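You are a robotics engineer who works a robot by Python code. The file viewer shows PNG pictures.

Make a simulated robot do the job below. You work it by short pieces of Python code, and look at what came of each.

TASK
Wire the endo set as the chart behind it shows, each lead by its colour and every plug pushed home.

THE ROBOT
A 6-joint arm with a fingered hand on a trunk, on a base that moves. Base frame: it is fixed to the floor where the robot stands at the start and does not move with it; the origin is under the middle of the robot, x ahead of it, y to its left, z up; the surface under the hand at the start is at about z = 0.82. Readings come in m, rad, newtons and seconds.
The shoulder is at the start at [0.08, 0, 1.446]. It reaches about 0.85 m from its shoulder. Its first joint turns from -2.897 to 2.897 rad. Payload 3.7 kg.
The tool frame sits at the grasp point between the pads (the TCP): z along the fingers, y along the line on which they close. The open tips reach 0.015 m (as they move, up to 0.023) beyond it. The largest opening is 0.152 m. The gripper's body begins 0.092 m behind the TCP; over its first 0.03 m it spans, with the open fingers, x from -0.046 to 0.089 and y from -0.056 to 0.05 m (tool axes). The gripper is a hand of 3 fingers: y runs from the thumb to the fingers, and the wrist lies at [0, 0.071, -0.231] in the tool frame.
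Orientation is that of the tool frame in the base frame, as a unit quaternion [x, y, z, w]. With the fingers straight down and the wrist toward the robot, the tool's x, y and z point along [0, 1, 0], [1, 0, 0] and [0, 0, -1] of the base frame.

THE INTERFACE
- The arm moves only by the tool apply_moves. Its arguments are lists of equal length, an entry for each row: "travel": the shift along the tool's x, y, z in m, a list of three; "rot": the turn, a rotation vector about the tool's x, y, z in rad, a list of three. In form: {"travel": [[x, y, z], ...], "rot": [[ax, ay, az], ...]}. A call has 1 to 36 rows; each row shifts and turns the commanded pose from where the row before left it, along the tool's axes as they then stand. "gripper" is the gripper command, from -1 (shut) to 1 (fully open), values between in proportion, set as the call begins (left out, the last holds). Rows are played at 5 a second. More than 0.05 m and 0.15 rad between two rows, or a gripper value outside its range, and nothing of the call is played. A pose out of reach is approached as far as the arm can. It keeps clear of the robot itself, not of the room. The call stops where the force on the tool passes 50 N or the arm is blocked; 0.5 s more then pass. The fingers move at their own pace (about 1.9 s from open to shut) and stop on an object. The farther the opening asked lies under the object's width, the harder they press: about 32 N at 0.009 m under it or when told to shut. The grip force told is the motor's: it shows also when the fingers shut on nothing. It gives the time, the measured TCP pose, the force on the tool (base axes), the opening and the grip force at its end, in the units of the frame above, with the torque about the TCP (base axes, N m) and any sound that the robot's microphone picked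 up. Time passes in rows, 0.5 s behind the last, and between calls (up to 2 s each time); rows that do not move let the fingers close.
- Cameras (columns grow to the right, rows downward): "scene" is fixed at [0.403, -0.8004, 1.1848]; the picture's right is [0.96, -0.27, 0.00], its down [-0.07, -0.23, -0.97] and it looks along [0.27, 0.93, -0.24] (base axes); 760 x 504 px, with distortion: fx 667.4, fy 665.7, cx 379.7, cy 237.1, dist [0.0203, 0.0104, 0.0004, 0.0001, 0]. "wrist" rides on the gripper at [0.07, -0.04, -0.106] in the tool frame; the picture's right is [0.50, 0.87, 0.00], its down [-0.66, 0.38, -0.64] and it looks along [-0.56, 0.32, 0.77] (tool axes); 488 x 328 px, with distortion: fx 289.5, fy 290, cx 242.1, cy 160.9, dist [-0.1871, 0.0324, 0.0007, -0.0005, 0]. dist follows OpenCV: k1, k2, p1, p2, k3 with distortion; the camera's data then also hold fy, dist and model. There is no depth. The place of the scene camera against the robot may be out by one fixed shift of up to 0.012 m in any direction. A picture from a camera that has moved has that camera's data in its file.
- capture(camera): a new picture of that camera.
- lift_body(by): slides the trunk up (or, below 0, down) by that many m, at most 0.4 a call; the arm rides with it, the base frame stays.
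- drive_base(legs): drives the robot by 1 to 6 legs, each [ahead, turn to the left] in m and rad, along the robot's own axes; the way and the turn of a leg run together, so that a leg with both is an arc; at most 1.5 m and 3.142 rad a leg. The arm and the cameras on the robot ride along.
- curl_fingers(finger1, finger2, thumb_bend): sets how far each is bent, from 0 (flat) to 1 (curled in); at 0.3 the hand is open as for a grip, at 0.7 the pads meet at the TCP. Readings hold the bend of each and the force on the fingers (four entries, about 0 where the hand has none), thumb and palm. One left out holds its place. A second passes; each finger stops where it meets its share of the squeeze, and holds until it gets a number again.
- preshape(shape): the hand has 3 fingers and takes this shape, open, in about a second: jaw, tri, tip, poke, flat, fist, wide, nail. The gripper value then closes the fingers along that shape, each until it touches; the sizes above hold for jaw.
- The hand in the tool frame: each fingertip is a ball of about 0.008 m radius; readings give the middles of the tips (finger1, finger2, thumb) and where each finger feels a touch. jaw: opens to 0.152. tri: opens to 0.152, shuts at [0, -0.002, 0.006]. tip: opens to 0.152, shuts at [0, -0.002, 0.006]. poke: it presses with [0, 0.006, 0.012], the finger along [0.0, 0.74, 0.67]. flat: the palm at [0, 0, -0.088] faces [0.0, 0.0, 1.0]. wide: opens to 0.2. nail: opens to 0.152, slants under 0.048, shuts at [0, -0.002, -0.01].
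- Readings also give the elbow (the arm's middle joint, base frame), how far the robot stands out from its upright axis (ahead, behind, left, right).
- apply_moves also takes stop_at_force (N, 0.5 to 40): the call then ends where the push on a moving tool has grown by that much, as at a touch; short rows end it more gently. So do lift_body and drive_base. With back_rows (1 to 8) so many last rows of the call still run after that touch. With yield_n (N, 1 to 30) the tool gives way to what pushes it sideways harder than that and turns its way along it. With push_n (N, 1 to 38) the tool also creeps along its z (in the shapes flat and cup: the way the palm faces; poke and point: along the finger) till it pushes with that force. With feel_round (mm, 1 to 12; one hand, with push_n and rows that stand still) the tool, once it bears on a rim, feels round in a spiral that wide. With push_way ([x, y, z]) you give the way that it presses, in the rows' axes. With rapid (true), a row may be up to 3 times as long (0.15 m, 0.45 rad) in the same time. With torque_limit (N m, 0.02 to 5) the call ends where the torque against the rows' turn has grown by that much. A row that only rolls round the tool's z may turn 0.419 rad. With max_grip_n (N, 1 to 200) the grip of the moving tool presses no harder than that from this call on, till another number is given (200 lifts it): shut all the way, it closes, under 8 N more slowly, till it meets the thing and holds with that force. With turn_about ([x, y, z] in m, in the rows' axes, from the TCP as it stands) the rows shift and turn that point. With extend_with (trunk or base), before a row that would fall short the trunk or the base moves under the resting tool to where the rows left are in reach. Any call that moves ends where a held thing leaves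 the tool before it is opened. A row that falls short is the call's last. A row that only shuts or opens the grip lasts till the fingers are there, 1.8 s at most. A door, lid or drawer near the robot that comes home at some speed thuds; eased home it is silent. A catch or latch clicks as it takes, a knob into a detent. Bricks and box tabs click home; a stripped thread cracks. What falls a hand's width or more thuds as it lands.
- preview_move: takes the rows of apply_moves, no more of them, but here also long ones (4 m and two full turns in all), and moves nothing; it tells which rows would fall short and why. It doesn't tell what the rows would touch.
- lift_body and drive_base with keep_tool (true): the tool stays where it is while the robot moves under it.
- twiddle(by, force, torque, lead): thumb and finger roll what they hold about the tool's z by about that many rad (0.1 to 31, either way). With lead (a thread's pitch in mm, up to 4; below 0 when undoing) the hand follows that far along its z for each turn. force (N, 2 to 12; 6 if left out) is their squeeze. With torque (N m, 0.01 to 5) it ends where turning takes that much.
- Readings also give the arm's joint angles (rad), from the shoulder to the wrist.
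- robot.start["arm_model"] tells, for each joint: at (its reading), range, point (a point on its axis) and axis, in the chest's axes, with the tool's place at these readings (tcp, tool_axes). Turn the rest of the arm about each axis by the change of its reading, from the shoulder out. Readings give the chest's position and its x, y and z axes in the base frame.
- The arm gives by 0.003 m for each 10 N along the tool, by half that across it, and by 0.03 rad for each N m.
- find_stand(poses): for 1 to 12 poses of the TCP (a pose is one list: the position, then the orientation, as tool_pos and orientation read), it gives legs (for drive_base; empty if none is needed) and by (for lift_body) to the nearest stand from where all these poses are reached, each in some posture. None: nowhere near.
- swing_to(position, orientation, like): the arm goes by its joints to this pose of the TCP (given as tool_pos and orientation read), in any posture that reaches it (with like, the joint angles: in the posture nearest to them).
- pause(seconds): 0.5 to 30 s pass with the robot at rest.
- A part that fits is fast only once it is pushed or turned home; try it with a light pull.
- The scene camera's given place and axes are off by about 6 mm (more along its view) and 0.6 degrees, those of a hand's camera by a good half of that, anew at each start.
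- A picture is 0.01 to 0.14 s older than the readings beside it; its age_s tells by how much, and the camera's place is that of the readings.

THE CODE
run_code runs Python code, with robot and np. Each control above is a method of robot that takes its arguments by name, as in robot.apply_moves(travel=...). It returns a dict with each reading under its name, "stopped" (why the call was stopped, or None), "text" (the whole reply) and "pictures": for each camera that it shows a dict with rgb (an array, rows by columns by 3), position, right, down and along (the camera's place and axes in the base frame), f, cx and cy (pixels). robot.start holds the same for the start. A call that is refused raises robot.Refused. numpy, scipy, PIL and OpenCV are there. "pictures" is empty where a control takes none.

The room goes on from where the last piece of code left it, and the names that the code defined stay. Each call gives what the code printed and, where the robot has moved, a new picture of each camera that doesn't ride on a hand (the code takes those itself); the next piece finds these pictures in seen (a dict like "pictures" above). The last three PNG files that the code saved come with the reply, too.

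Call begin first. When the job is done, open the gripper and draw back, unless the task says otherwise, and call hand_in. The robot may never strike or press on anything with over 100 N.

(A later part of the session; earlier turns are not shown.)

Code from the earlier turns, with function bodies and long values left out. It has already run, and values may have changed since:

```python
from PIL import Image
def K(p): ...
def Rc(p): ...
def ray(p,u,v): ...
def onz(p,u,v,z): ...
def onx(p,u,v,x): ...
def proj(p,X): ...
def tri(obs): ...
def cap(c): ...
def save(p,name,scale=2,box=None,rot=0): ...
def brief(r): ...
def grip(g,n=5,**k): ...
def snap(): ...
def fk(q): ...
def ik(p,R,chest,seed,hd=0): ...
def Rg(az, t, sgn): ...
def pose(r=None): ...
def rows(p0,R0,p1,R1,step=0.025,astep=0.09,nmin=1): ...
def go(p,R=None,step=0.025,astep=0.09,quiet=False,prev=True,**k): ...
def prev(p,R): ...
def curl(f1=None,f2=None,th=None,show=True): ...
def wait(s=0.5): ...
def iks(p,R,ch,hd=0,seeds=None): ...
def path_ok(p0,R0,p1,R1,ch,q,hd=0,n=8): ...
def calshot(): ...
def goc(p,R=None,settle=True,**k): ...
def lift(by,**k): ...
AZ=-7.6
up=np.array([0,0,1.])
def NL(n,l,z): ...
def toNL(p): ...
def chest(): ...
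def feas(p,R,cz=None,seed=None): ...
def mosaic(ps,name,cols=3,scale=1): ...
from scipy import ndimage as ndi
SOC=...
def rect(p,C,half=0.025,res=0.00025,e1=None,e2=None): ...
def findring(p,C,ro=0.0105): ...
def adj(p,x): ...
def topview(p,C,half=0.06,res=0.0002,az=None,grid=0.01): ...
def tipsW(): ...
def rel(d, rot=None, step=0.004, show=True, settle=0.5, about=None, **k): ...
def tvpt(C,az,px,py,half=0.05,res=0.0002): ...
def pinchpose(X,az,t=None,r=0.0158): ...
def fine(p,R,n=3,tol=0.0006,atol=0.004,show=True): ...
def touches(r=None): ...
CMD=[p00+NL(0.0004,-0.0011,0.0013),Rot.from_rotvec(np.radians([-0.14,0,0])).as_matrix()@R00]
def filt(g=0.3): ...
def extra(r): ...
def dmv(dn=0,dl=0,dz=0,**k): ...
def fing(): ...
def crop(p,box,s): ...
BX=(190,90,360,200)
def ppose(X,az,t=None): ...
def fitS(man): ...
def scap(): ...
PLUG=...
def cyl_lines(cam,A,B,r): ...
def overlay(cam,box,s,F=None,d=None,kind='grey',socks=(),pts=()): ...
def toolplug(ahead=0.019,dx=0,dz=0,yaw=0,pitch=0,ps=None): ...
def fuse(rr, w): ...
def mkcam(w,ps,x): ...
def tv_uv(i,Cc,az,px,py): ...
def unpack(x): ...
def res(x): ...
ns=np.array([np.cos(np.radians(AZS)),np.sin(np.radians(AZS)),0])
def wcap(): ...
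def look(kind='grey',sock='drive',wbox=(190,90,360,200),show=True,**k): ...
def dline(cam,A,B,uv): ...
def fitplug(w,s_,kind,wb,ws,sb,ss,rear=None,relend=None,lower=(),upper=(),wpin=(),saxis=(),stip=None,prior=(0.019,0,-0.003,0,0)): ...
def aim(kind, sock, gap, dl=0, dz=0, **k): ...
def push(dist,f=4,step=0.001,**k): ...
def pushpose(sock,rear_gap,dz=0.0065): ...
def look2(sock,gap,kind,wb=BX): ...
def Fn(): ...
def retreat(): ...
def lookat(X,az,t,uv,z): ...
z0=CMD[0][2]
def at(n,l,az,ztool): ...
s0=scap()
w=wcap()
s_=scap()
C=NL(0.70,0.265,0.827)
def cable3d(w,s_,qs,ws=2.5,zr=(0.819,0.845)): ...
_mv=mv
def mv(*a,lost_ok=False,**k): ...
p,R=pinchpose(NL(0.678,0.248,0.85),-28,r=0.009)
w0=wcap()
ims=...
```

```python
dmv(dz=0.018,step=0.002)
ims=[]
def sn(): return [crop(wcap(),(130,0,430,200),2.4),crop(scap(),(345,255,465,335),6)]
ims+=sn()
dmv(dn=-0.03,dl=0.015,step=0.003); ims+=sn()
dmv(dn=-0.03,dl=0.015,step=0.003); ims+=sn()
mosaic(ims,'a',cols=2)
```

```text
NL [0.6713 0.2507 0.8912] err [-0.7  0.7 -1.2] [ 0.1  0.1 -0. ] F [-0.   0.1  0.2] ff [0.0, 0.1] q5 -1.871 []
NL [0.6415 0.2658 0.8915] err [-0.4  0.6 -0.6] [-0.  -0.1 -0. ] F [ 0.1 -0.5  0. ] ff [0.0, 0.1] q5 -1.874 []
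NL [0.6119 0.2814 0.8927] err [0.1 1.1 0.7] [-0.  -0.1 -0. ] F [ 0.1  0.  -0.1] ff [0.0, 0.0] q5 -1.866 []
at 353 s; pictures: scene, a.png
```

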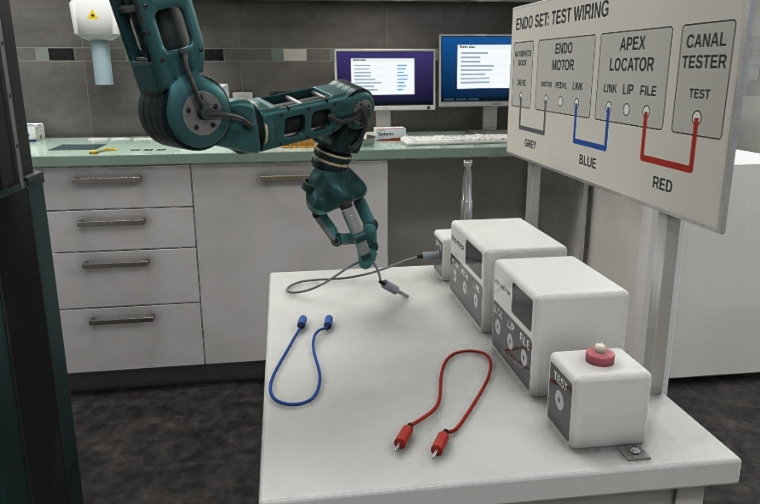

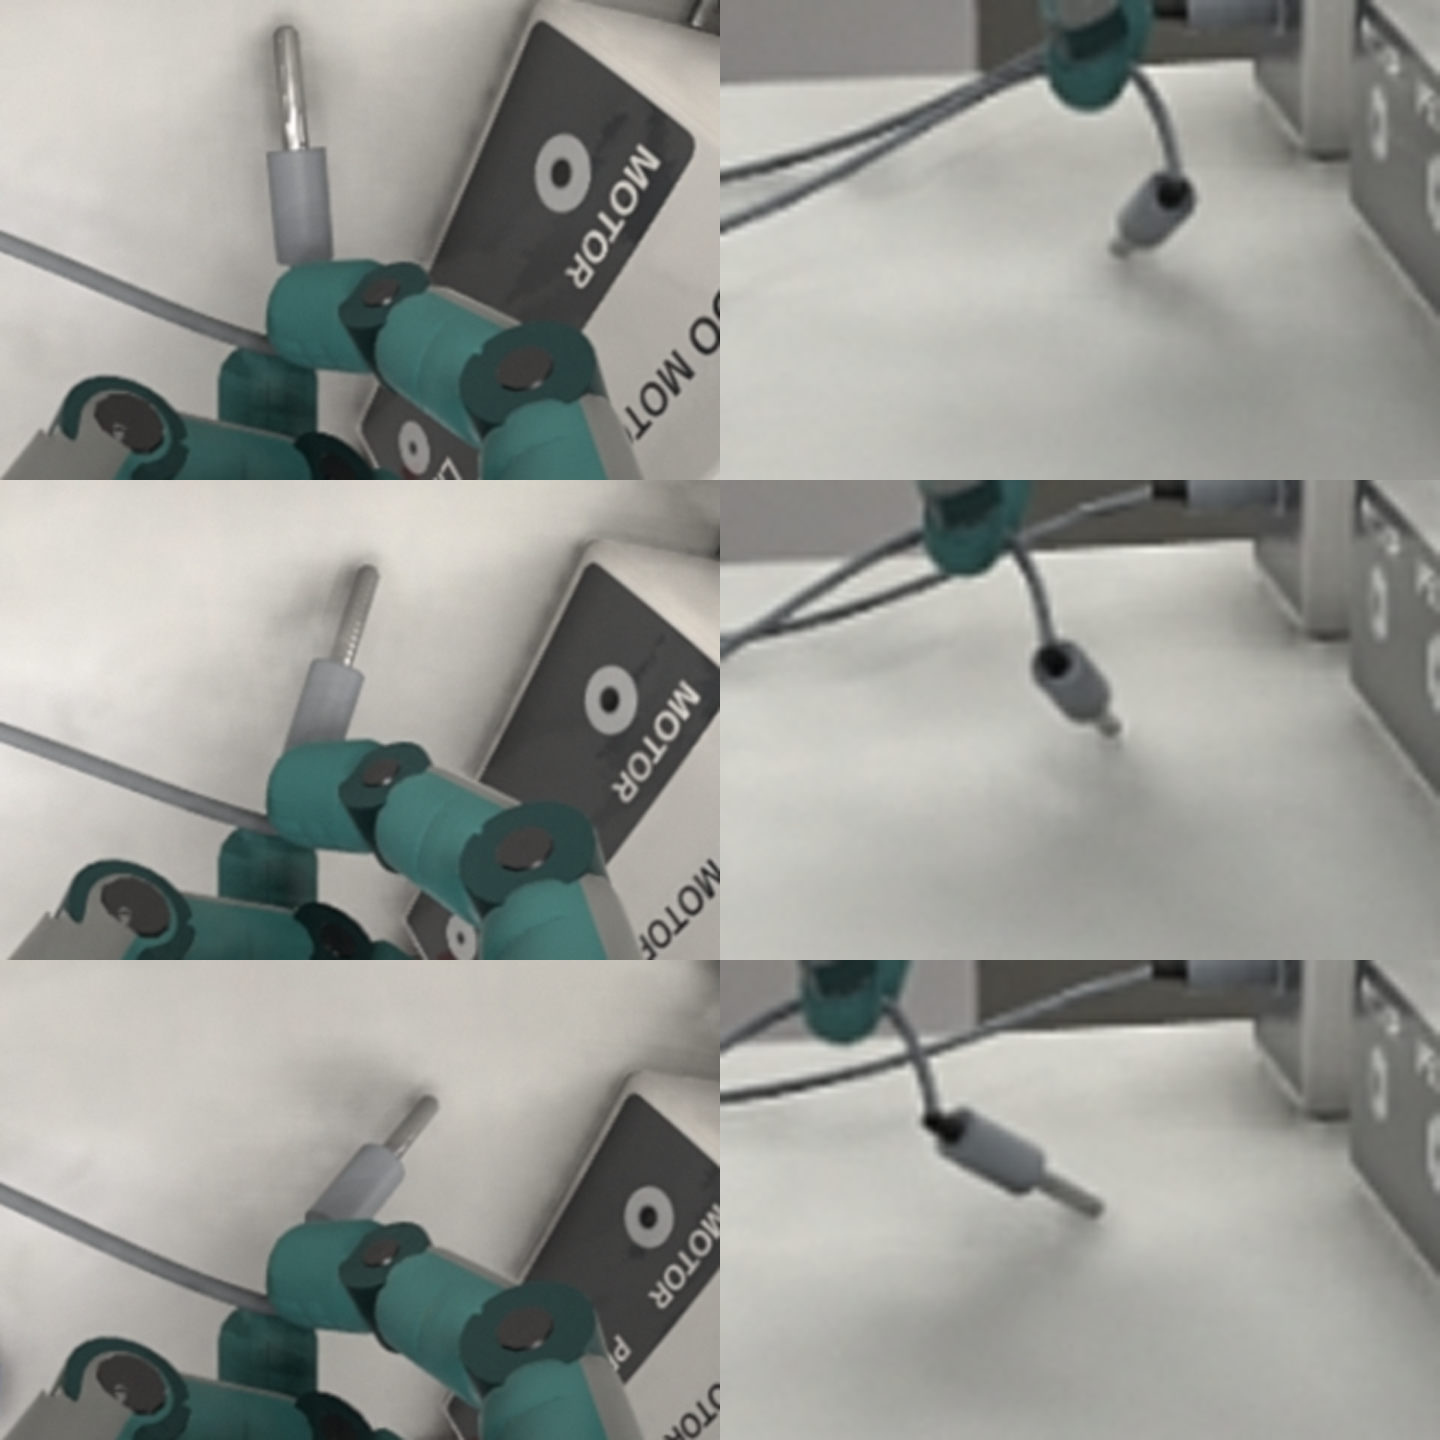

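```python
ims=[]
dmv(dn=-0.005,dl=0.015,step=0.003); ims+=sn()
dmv(dn=-0.012,dl=0.0,dz=-0.054,step=0.003); ims+=sn()
curl(0.655,0.655); wait(0.8)
dmv(dz=0.03,step=0.004); curl(0.63,0.63,show=False); wait(1); ims+=sn()
mosaic(ims,'a',cols=2)
```

```text
NL [0.6062 0.2956 0.8923] err [-0.6 -0.   0.1] [-0.  -0.1 -0. ] F [ 0.3 -0.6  0.1] ff [0.1, 0.0] q5 -1.85 []
NL [0.5957 0.2965 0.8379] err [ 1.1  0.9 -0.3] [-0.  -0.1 -0. ] F [-0.3  0.4 -0. ] ff [0.0, 0.0] q5 -1.646 []
curl [0.65, 0.65, 1.0] [[0.0154, 0.0095, 0.0061], [-0.0146, 0.0092, 0.0053], [-0.0005, 0.0303, -0.0399]] [0.0, 0.0, 0.1, 0.0, 0.0, 0.0] F [-0.4, 0.2, 1.2] None
NL [0.5957 0.2942 0.8677] err [ 0.8 -1.6 -0.4] [0.1 0.  0. ] F [ 0.3  0.1 -0. ] ff [0.0, 0.1] q5 -1.761 []
at 366 s; pictures: scene, a.png
```

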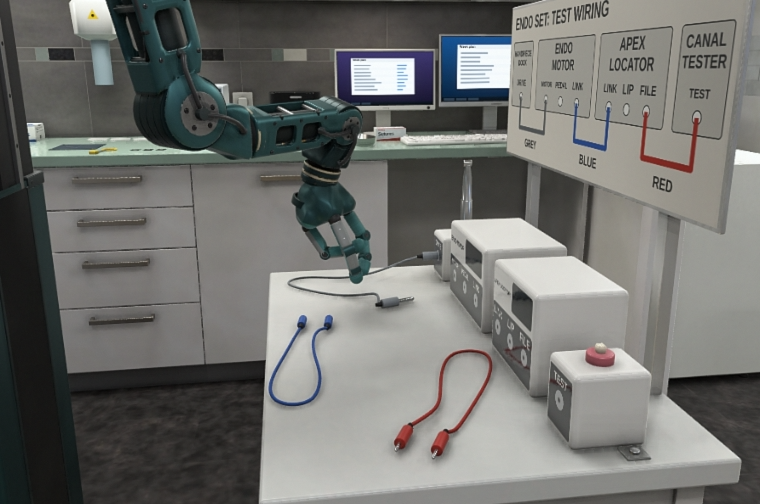

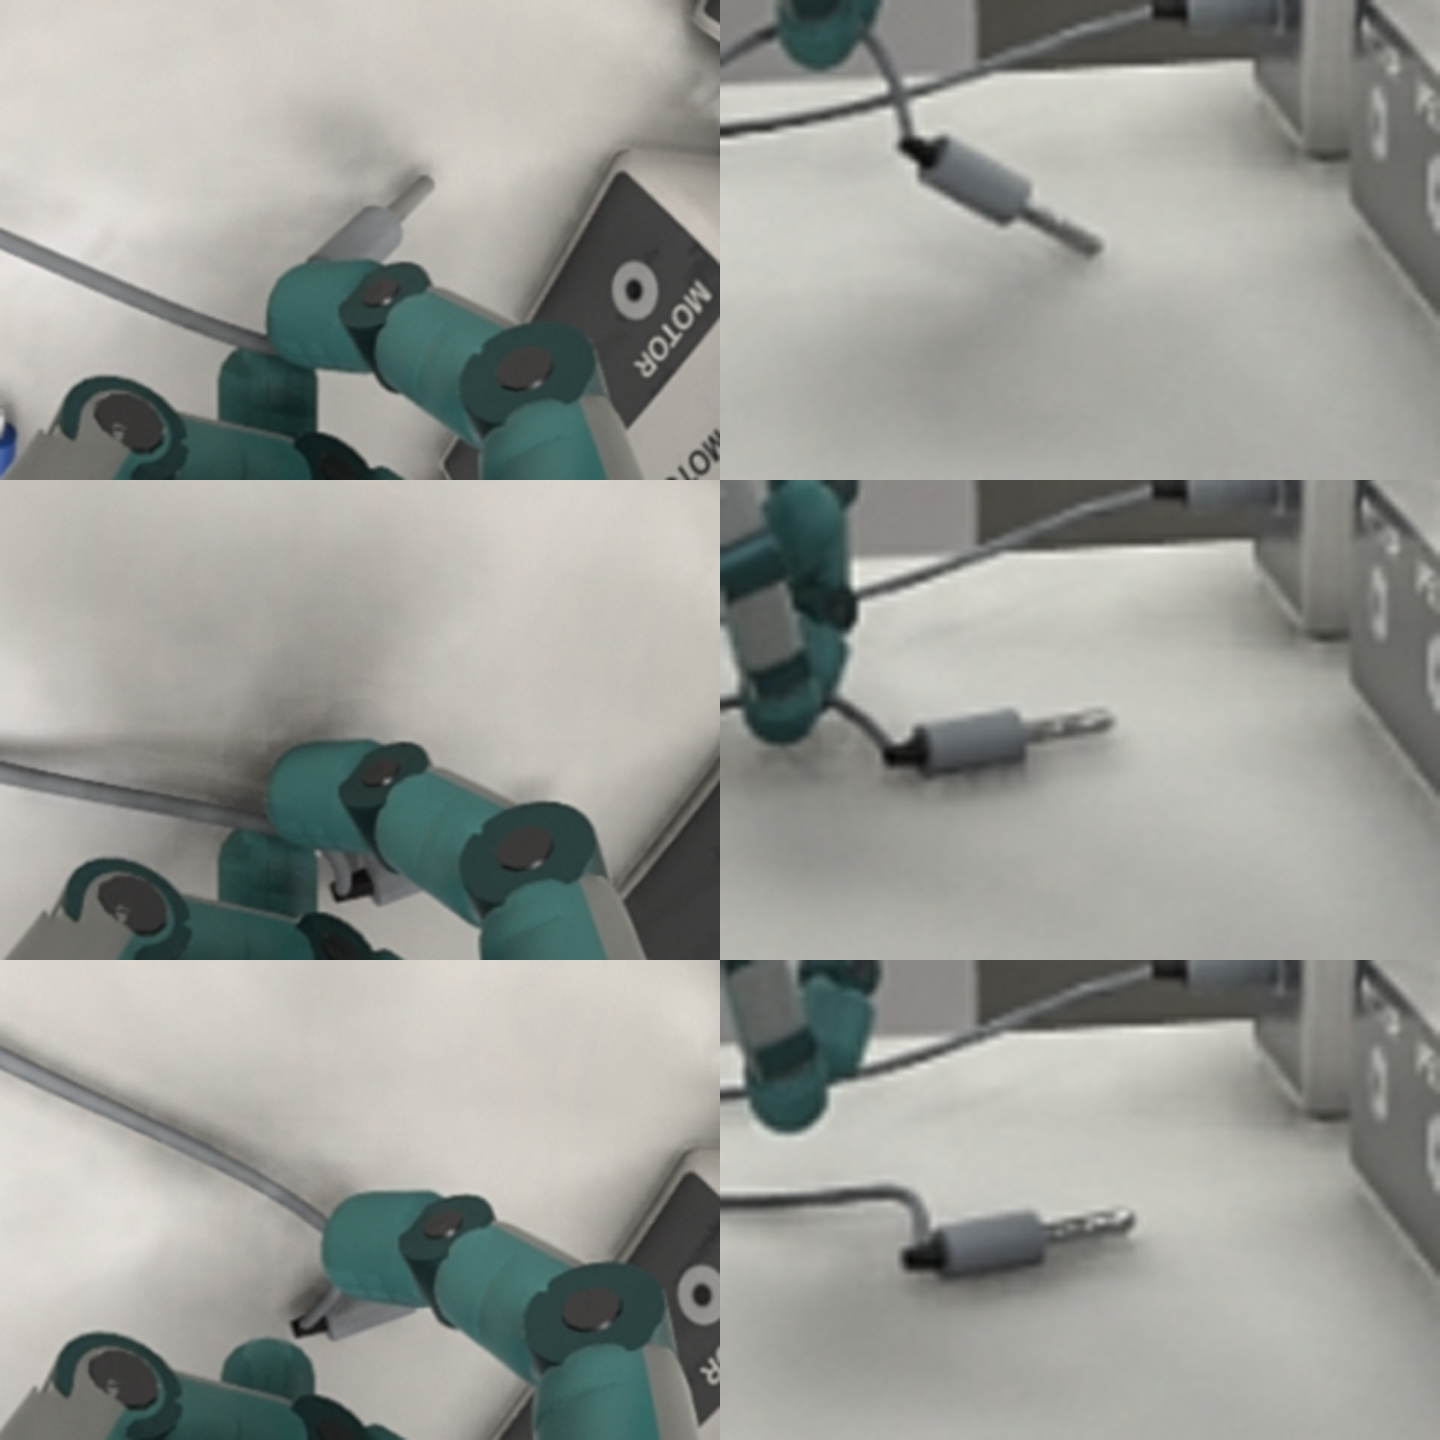

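```python
s_=scap(); a=onz(s_,345+(945-720)/6,255+(1253-960)/6,0.827); b=onz(s_,345+(1130-720)/6,255+(1220-960)/6,0.827)
az=np.degrees(np.arctan2(*(b-a)[[1,0]])); print(toNL(a),toNL(b),az)
C=a+(b-a)*0.35; d=(b-a)/np.linalg.norm(b-a)
X=C+d*0.012-np.array([-d[1],d[0],0])*0.005; X[2]=0.862
mv(*ppose(X,az)); w2=wcap(); save(w2,'a',2.5)
Image.fromarray(topview(w2,C,0.05,az=az)).resize((1002,1002),Image.BICUBIC).save('b.png')
```

```text
[0.6391 0.242  0.827 ] [0.6912 0.2588 0.827 ] 10.263874872329641
NL [0.6595 0.2429 0.8735] err [-0.  -0.5  2.1] [-0.1  0.1  0. ] F [ 0.3 -0.1 -0. ] ff [0.0, 0.1] q5 -1.92 []
at 369 s; pictures: scene, a.png, b.png
```

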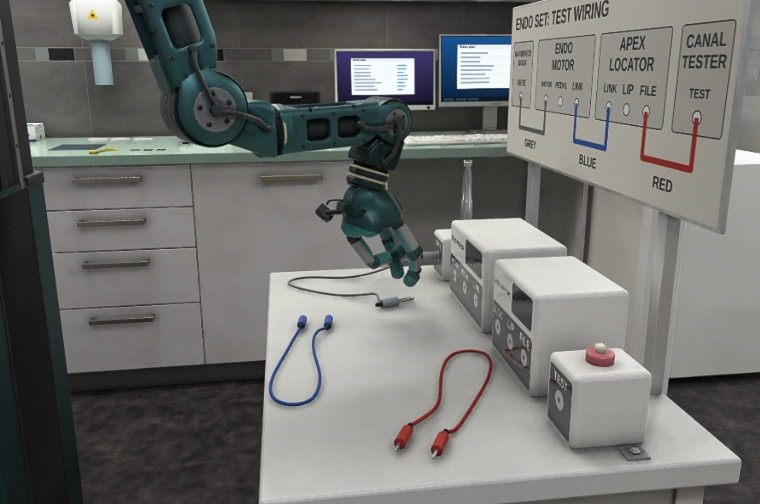

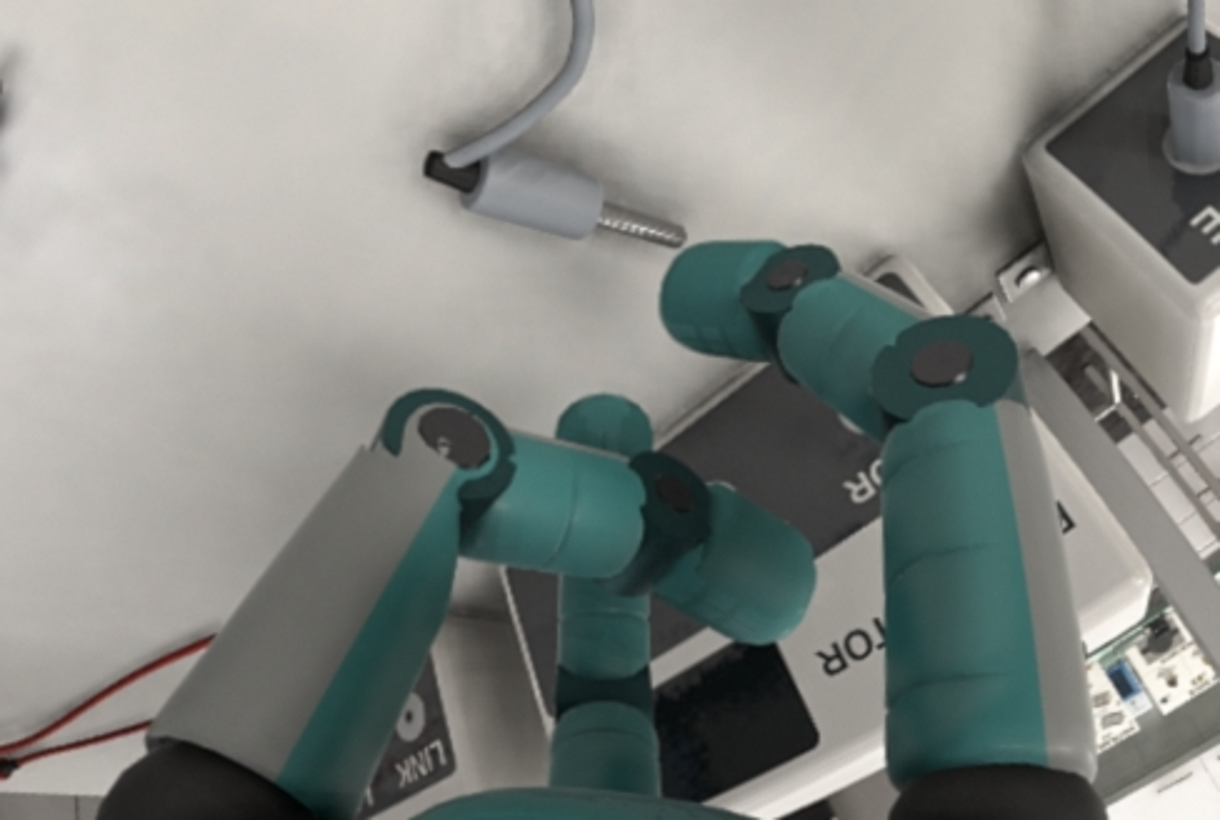

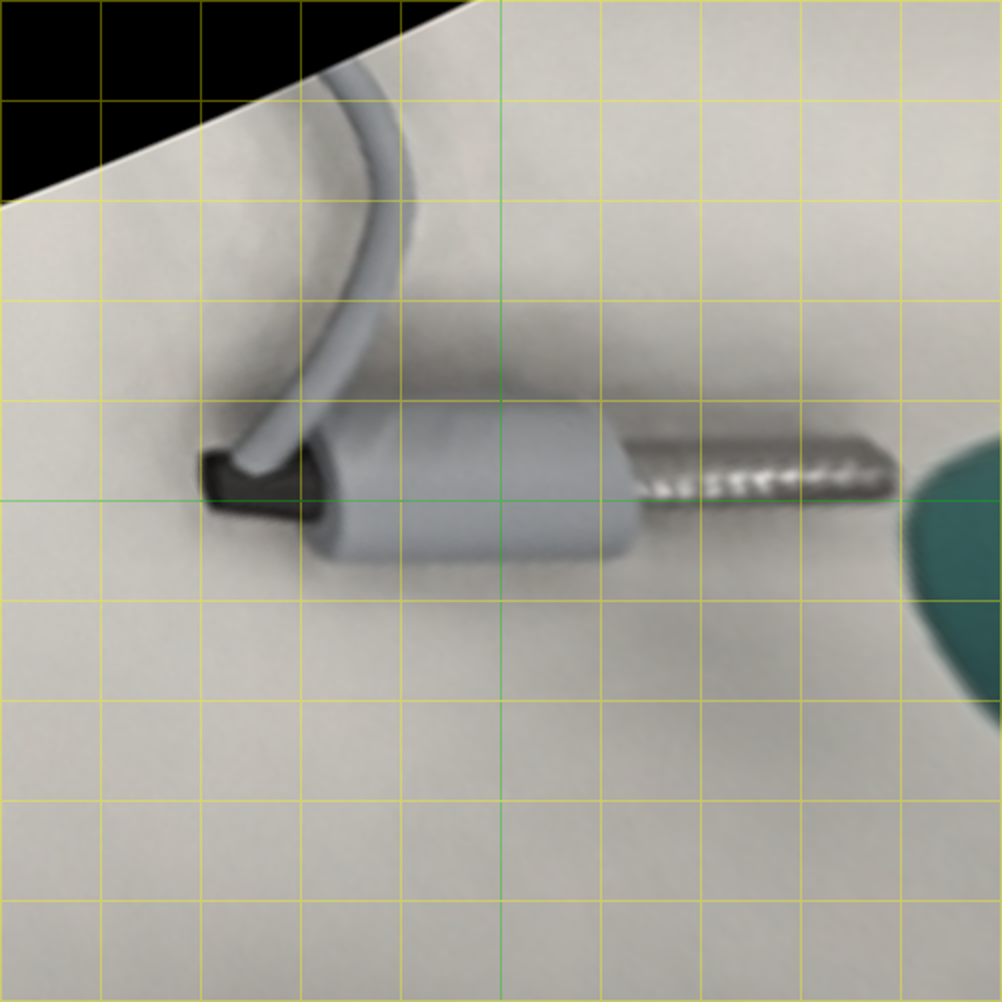

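```python
def straddle(X,az,b=0.635,r=0.0158):
    curl(b,b,show=False)
    p,R=pinchpose([X[0],X[1],0.852],az,r=r); mv(p,R,step=0.008); mv(p-up*0.005,R); mv(p-up*0.009,R)
    r_=mv(p-up*0.026,R,step=0.001,stop_at_force=2); print(toNL(tipsW()[0]),toNL(tipsW()[1]))
    return wcap()
def closelift():
    dmv(dz=0.0004,g=0,show=False)
    curl(0.70,0.70); wait(0.8); fing(); a=wcap()
    dmv(dz=0.006,step=0.001,g=0); dmv(dz=0.02,step=0.003); fing()
    return a,wcap()
X=tvpt(C,az,502/2,478/2); print(toNL(X))
w0=straddle(X,az+1.3)
save(w0,'a',6,BX)
```

```text
[0.6569 0.25   0.827 ]
NL [0.6487 0.2475 0.8553] err [0.9 0.6 0.7] [-0.   0.3 -0.2] F [-0.1  0.5  0.1] ff [0.0, 0.0] q5 -1.861 []
NL [0.6476 0.2473 0.8495] err [-0.2  0.4 -0.1] [-0.   0.3 -0.2] F [ 0.1 -0.3 -0.2] ff [0.0, 0.0] q5 -1.836 []
NL [0.6469 0.2459 0.8466] err [-1. -1.  1.] [-0.   0.3 -0.2] F [-0.3  0.2  0. ] ff [0.0, 0.0] q5 -1.824 []
NL [0.6486 0.2461 0.8331] err [ 0.8 -0.7  4.5] [-0.   0.3 -0.2] F [ 0.1 -0.5  0.5] ff [0.0, 0.5] q5 -1.766 ["stopped in row 16: the force on the tool changed by as much as was asked; the commanded pose now lies on the row's line, as far along as the tool got"]
[0.6547 0.2684 0.8321] [0.6668 0.233  0.8316]
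at 378 s; pictures: scene, a.png
```

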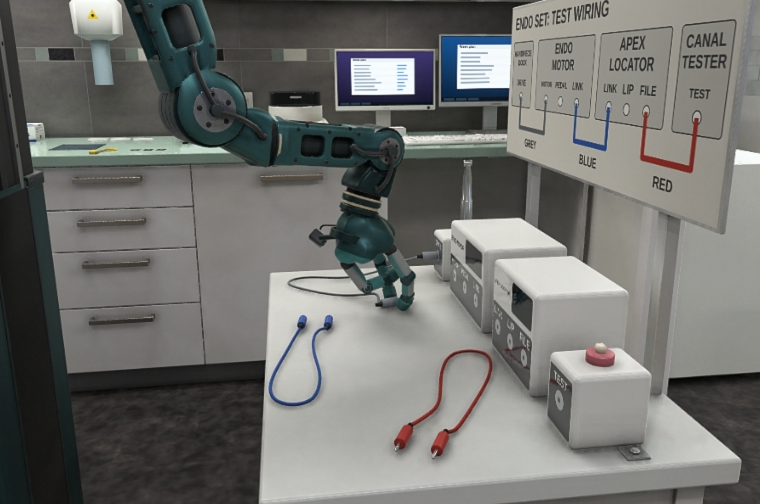

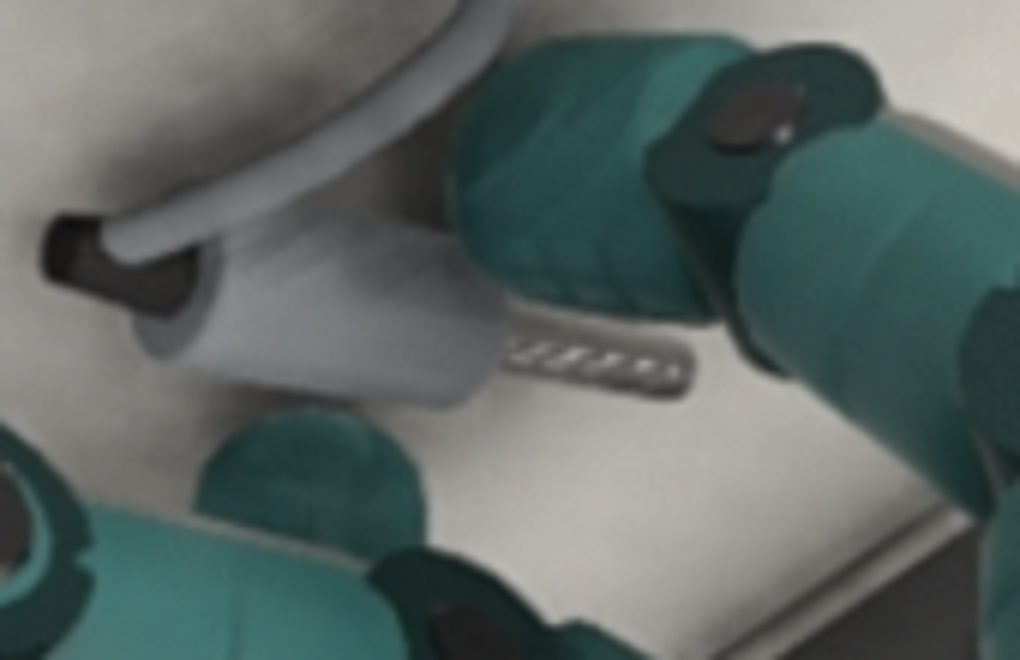

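```python
wa,wb=closelift()
HP=dict(ahead=0.010,dx=0,dz=-0.004,yaw=0,pitch=0)
p,R=aim('grey','motor',0.05); mv(p,R,step=0.006,astep=0.04)
p,R=aim('grey','motor',0.02); mv(p,R,step=0.006); mv(p,R); fing()
wD,sD=look('grey','motor',**HP)
mosaic([crop(wa,BX,4),crop(wb,BX,4)],'c',cols=2)
```

```text
curl [0.65, 0.65, 1.0] [[0.0128, 0.0066, 0.0099], [-0.0133, 0.007, 0.0102], [-0.0004, 0.029, -0.0404]] [12.7, 12.5, 0.1, 0.1, 0.1, 0.0] F [-1.5, -0.8, 11.0] None
tips [[0.0128, 0.0066, 0.0099], [-0.0133, 0.007, 0.0102]] ['touch: [[0.0079, 0.0063, 0.0126], [-0.0082, 0.0069, 0.0129], -]'] ff [12.9, 12.7, 0.0] bend [0.65, 0.65, 1.0]
NL [0.6479 0.2478 0.841 ] err [0.2 0.9 1.5] [-0.1 -0.1 -0.2] F [-0.1  0.4  0.1] ff [7.8, 7.8] q5 -1.794 ['touch: [[0.0064, 0.007, 0.013], [-0.0072, 0.0066, 0.013], -]']
NL [0.6484 0.2469 0.8578] err [ 0.7  0.1 -1.7] [-0.1 -0.1 -0.2] F [ 0.  -0.2 -0.3] ff [8.0, 7.8] q5 -1.868 ['touch: [[0.0072, 0.0069, 0.0121], [-0.0069, 0.007, 0.0133], -]']
tips [[0.0125, 0.0061, 0.0106], [-0.0133, 0.0069, 0.0112]] ['touch: [[0.0071, 0.0068, 0.0121], [-0.0071, 0.0073, 0.0124], -]'] ff [8.0, 7.8, 0.1] bend [0.65, 0.65, 1.0]
NL [0.6635 0.2719 0.8722] err [0.2 1.5 0.4] [ 0.  -0.1  0.3] F [-0.1 -0.1  0.2] ff [7.8, 7.8] q5 -1.857 ['touch: [[0.0068, 0.0062, 0.0133], [-0.0063, 0.0069, 0.0124], -]']
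NL [0.6935 0.2697 0.8725] err [ 0.3 -1.   0.7] [ 0.  -0.1  0.3] F [-0.1 -0.2  0.1] ff [7.8, 7.8] q5 -1.826 ['touch: [[0.0066, 0.0054, 0.0133], [-0.0069, 0.0069, 0.0127], -]']
NL [0.6929 0.2699 0.8712] err [-0.4 -0.8 -0.6] [ 0.  -0.1  0.3] F [ 0.5 -0.1 -0.4] ff [8.0, 7.8] q5 -1.82 ['touch: [[0.0075, 0.006, 0.0139], [-0.0073, 0.0065, 0.0129], -]']
tips [[0.0126, 0.0067, 0.0114], [-0.0133, 0.0069, 0.0112]] ['touch: [[0.0076, 0.0061, 0.0128], [-0.008, 0.0069, 0.013], -]'] ff [8.0, 7.8, 0.0] bend [0.65, 0.65, 1.0]
tool [0.6941 0.2697 0.8709] cmd [0.6932 0.2705 0.8717] tip-socket mm [-19.1  -1.   -0.8] dir [0.9999 0.0125 0.0021] sbox (391, 255, 471, 300)
at 391 s; pictures: scene, a.png, b.png, c.png
```

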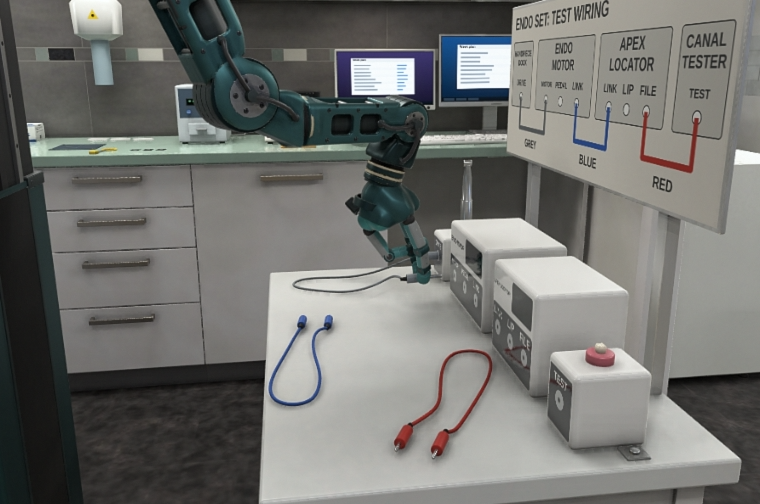

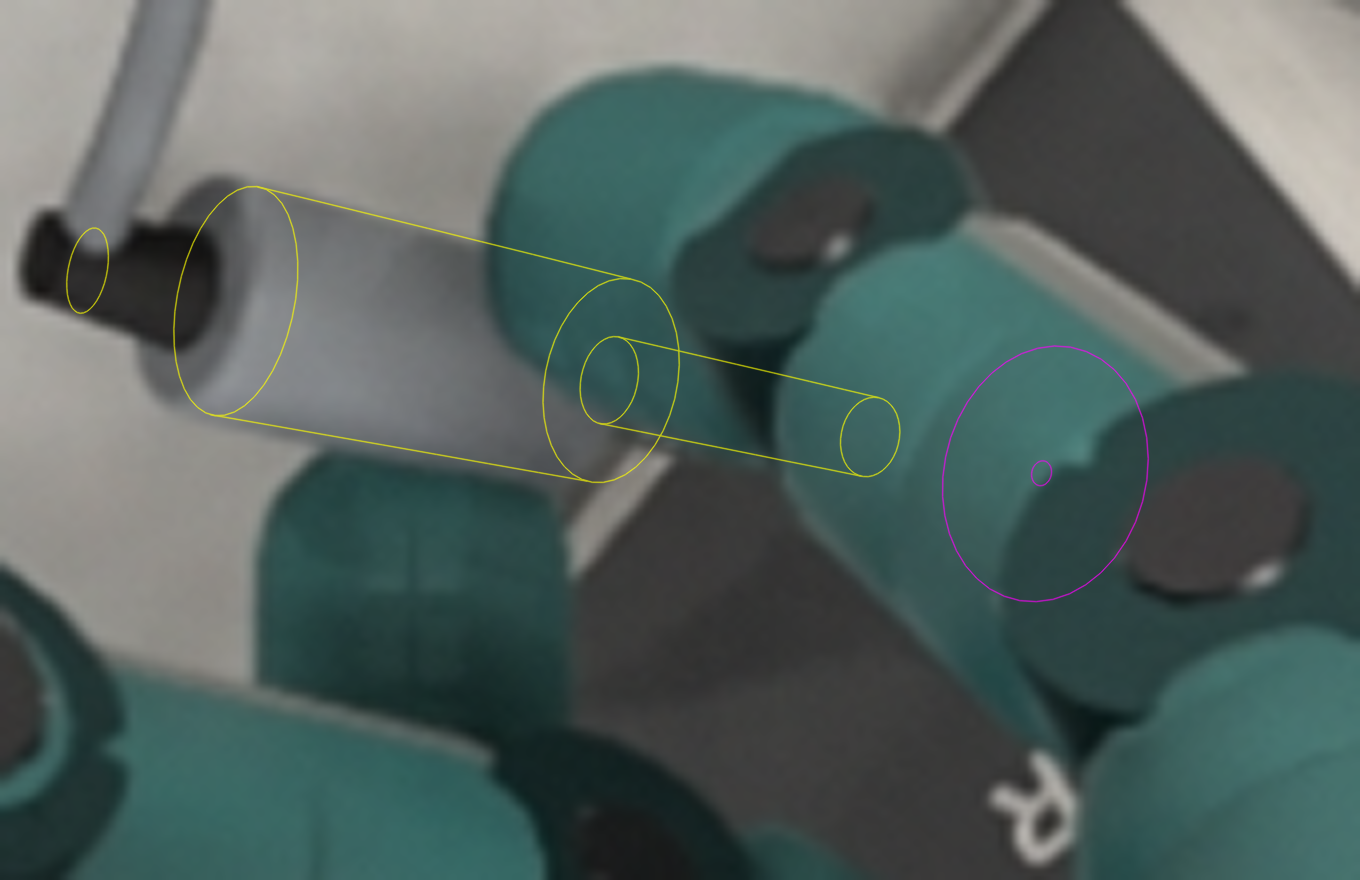

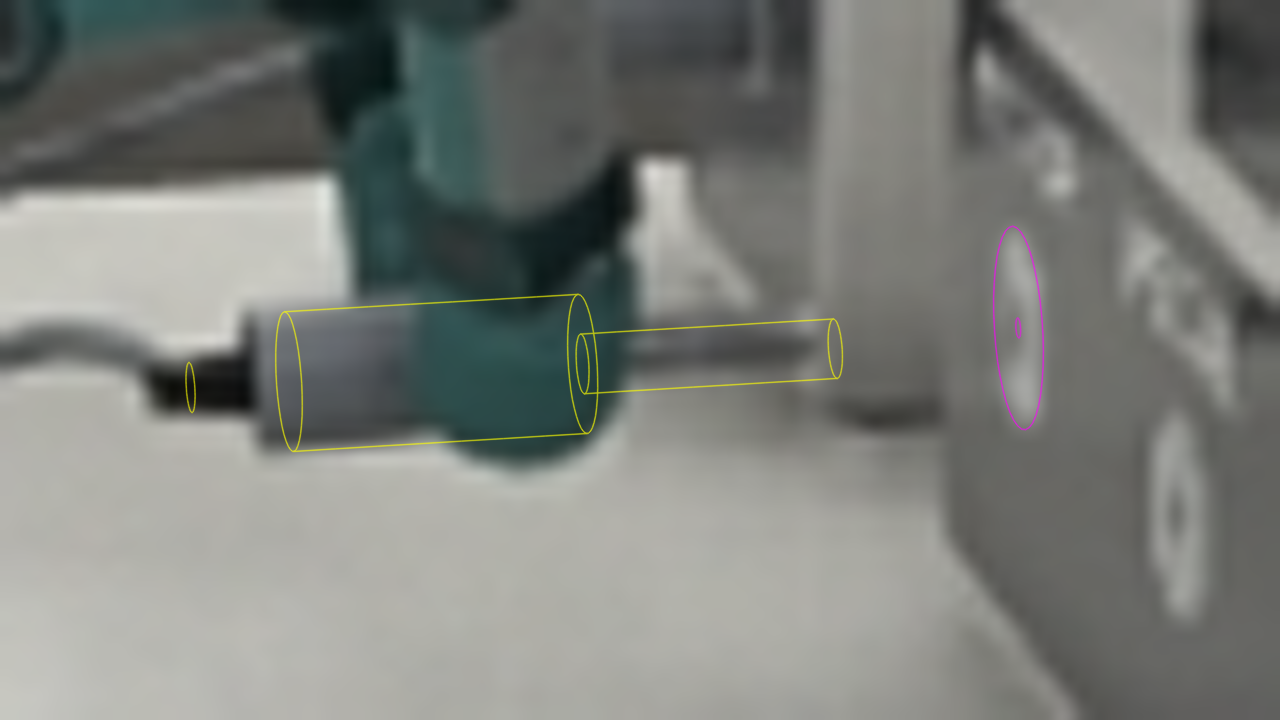

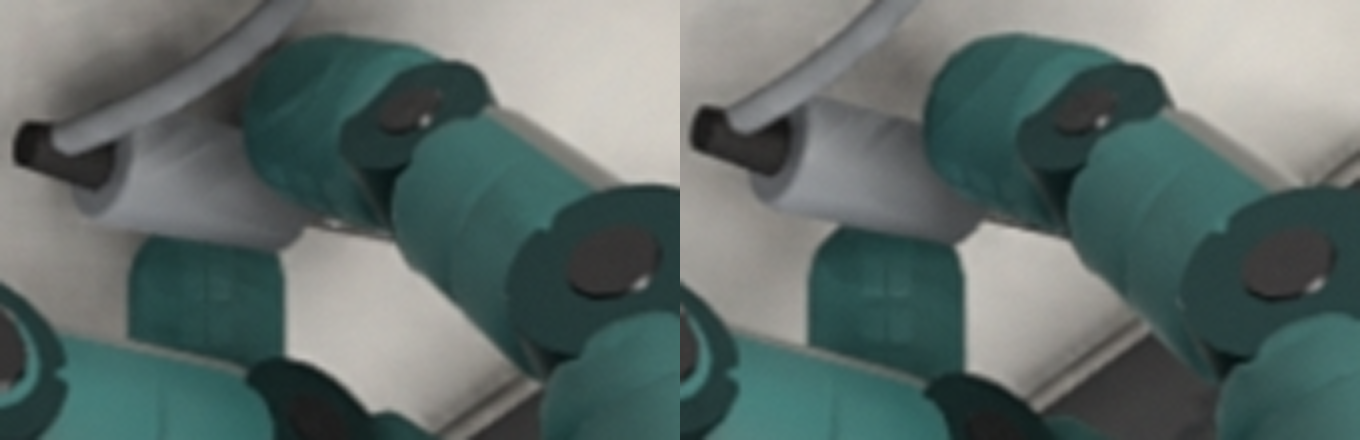

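```python
HP=fitplug(wD,sD,'grey',BX,8,(391,255),16,rear=(197,293),relend=(42,255),lower=[(330,445),(520,484)],upper=[(260,183),(480,243)],saxis=[(200,385),(330,376),(660,354),(790,346)],stip=815,prior=(0.008,0,-0.004,0,0))
p,R=aim('grey','motor',0.010); mv(p,R,step=0.003)
p,R=aim('grey','motor',0.004); mv(p,R,step=0.002)
wD,sD=look('grey','motor',**HP)
```

```text
fit [ 0.0073 -0.0003 -0.0035 -1.2178  0.7786  0.0003] sd [0.0003 0.0002 0.0002 0.534  0.4236 0.0001] res [ 0.1 -0.1 -0.2  0.2  0.2  0.1 -0.3  0.1 -0.  -0.1  0.1 -0.3 -0.1 -0.3  0.2 -0.3  0.2  0.9]
NL [0.7061 0.2708 0.8699] err [ 0.  -0.2 -1.6] [ 0.  -0.2 -0. ] F [-0.   0.3 -0.1] ff [7.7, 7.7] q5 -1.808 ['touch: [[0.0071, 0.0064, 0.0132], [-0.007, 0.0066, 0.0127], -]']
NL [0.7118 0.2712 0.8704] err [-0.3  0.2 -1.1] [ 0.  -0.2 -0. ] F [-0.1  0.  -0.4] ff [7.7, 7.7] q5 -1.801 ['touch: [[0.0064, 0.0064, 0.0129], [-0.0071, 0.007, 0.0132], -]']
tool [0.7119 0.2707 0.8708] cmd [0.712  0.271  0.8712] tip-socket mm [-4.1 -0.3 -0.6] dir [1.     0.0085 0.0037] sbox (400, 254, 480, 299)
at 395 s; pictures: scene, a.png, b.png
```

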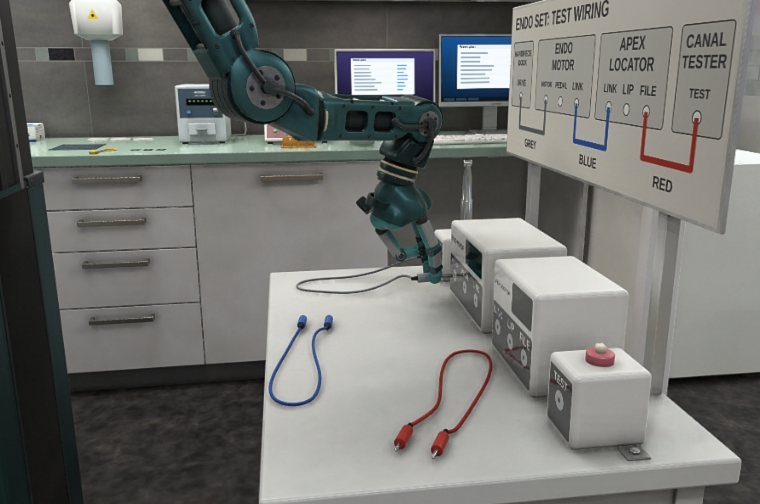

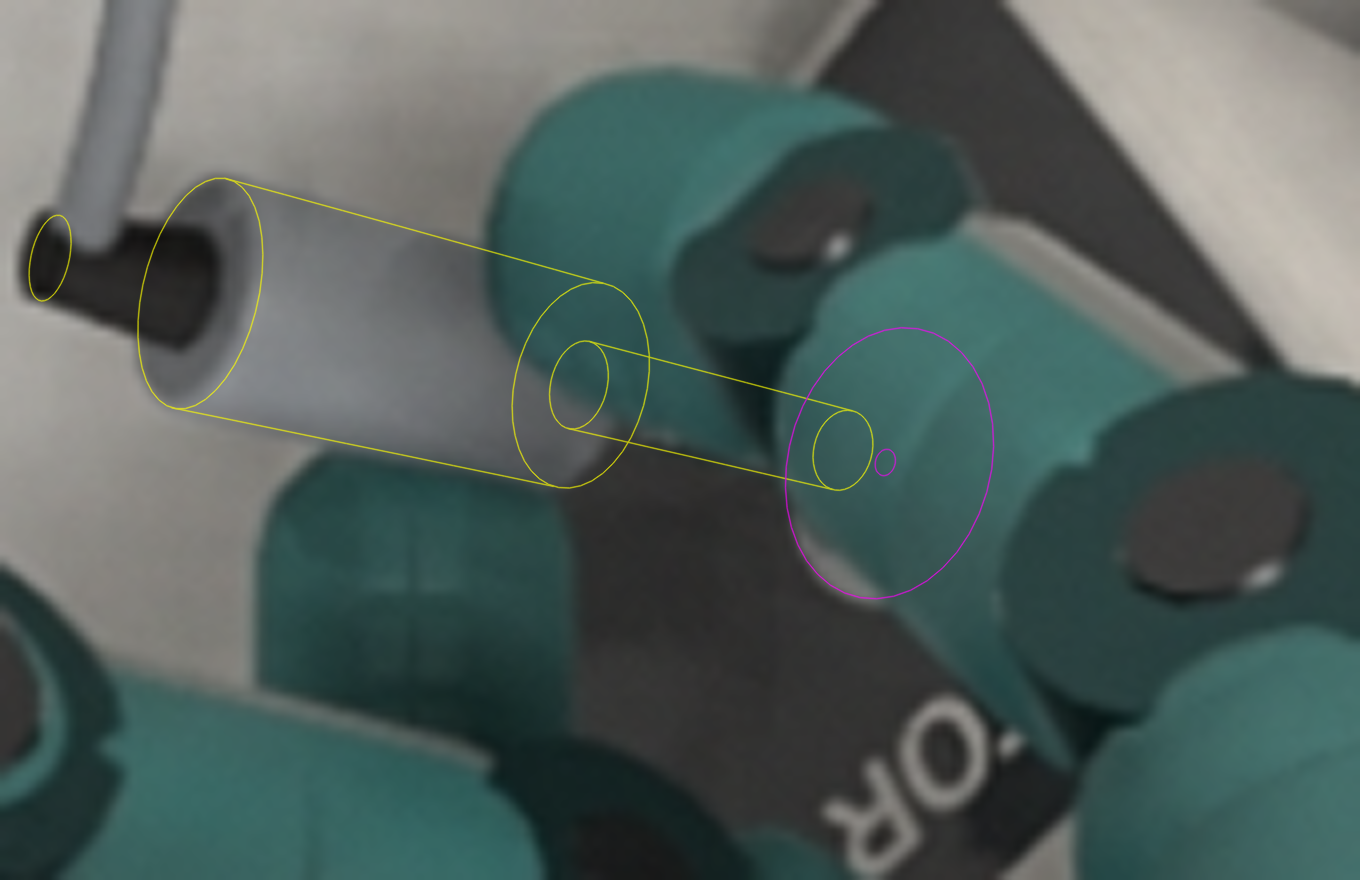

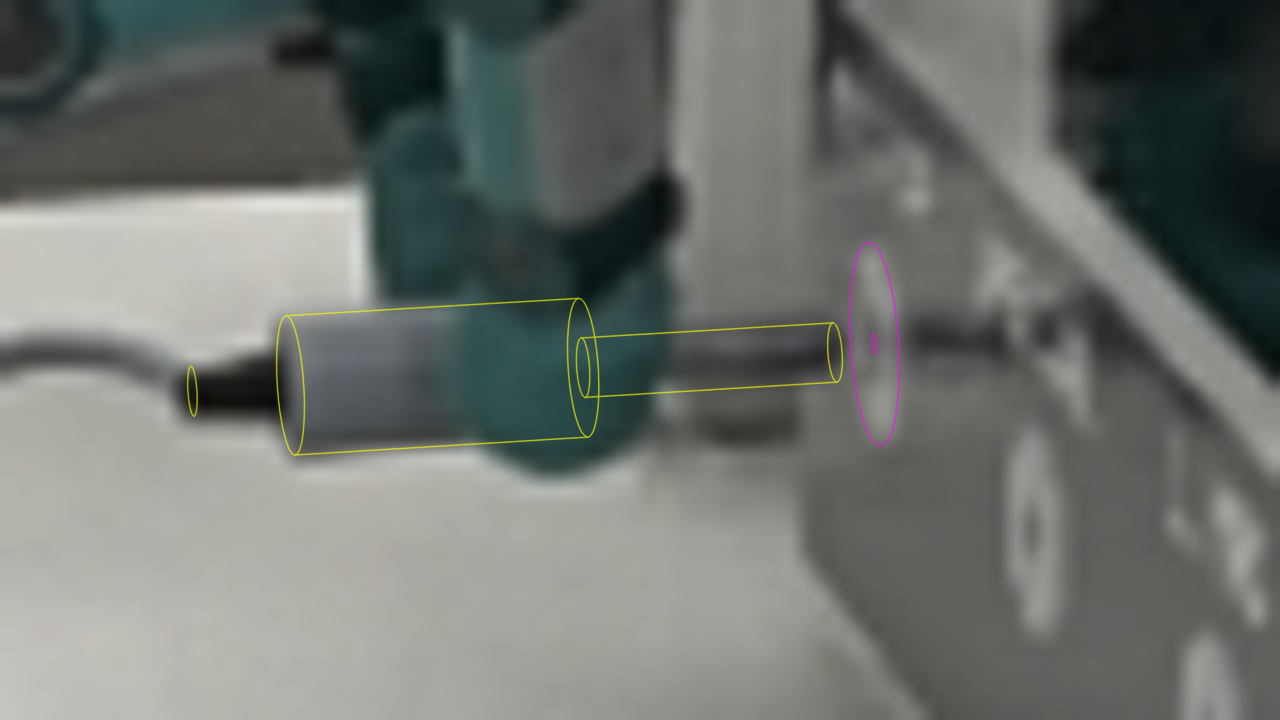

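```python
def depth(kind,sock):
    F,d=toolplug(ps=pose(),**HP); return (F+d*PLUG[kind]['l']-SOC[sock])@ns
r=push(0.010,3.5); print(depth('grey','motor'))
if not r['stopped']:
    for i in range(3):
        r=push(0.003,5); print(depth('grey','motor'))
        if r['stopped'] or Fn()>4.5: break
wD,sD=look('grey','motor',**HP)
```

```text
NL [0.721  0.2701 0.8716] err [-1.  -1.   0.4] [ 0.  -0.2 -0.1] F [-0.6 -0.1 -0.3] ff [7.4, 7.9] q5 -1.785 ['touch: [[0.0075, 0.0064, 0.0125], [-0.0064, 0.0068, 0.0126], -]']
0.005005673071025871
NL [0.7241 0.2718 0.8716] err [-0.9  0.6  0.4] [ 0.  -0.2 -0. ] F [-0.6 -0.4  0.2] ff [7.8, 7.9] q5 -1.778 ['touch: [[0.0067, 0.0056, 0.0124], [-0.0065, 0.0068, 0.0127], -]']
0.008128258278028122
NL [0.7259 0.2724 0.8705] err [-2.1  1.2 -0.7] [ 0. -0. -0.] F [-2.4 -0.5 -0.3] ff [8.2, 8.6] q5 -1.773 ['touch: [[0.0069, 0.0065, 0.0127], [-0.0073, 0.0058, 0.0132], -]']
0.009828674510131004
NL [0.7267 0.2722 0.8714] err [-4.3  1.   0.2] [0.2 0.1 0.2] F [-4.3 -0.9  0.4] ff [8.6, 9.5] q5 -1.77 ['touch: [[0.0065, 0.0052, 0.0132], [-0.0074, 0.0061, 0.0134], -]']
0.01062125259696231
tool [0.7275 0.2714 0.8716] cmd [0.731  0.2712 0.8712] tip-socket mm [11.4  0.5  0. ] dir [ 0.9999  0.0099 -0.0025] sbox (410, 253, 490, 298)
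at 402 s; pictures: scene, a.png, b.png
```

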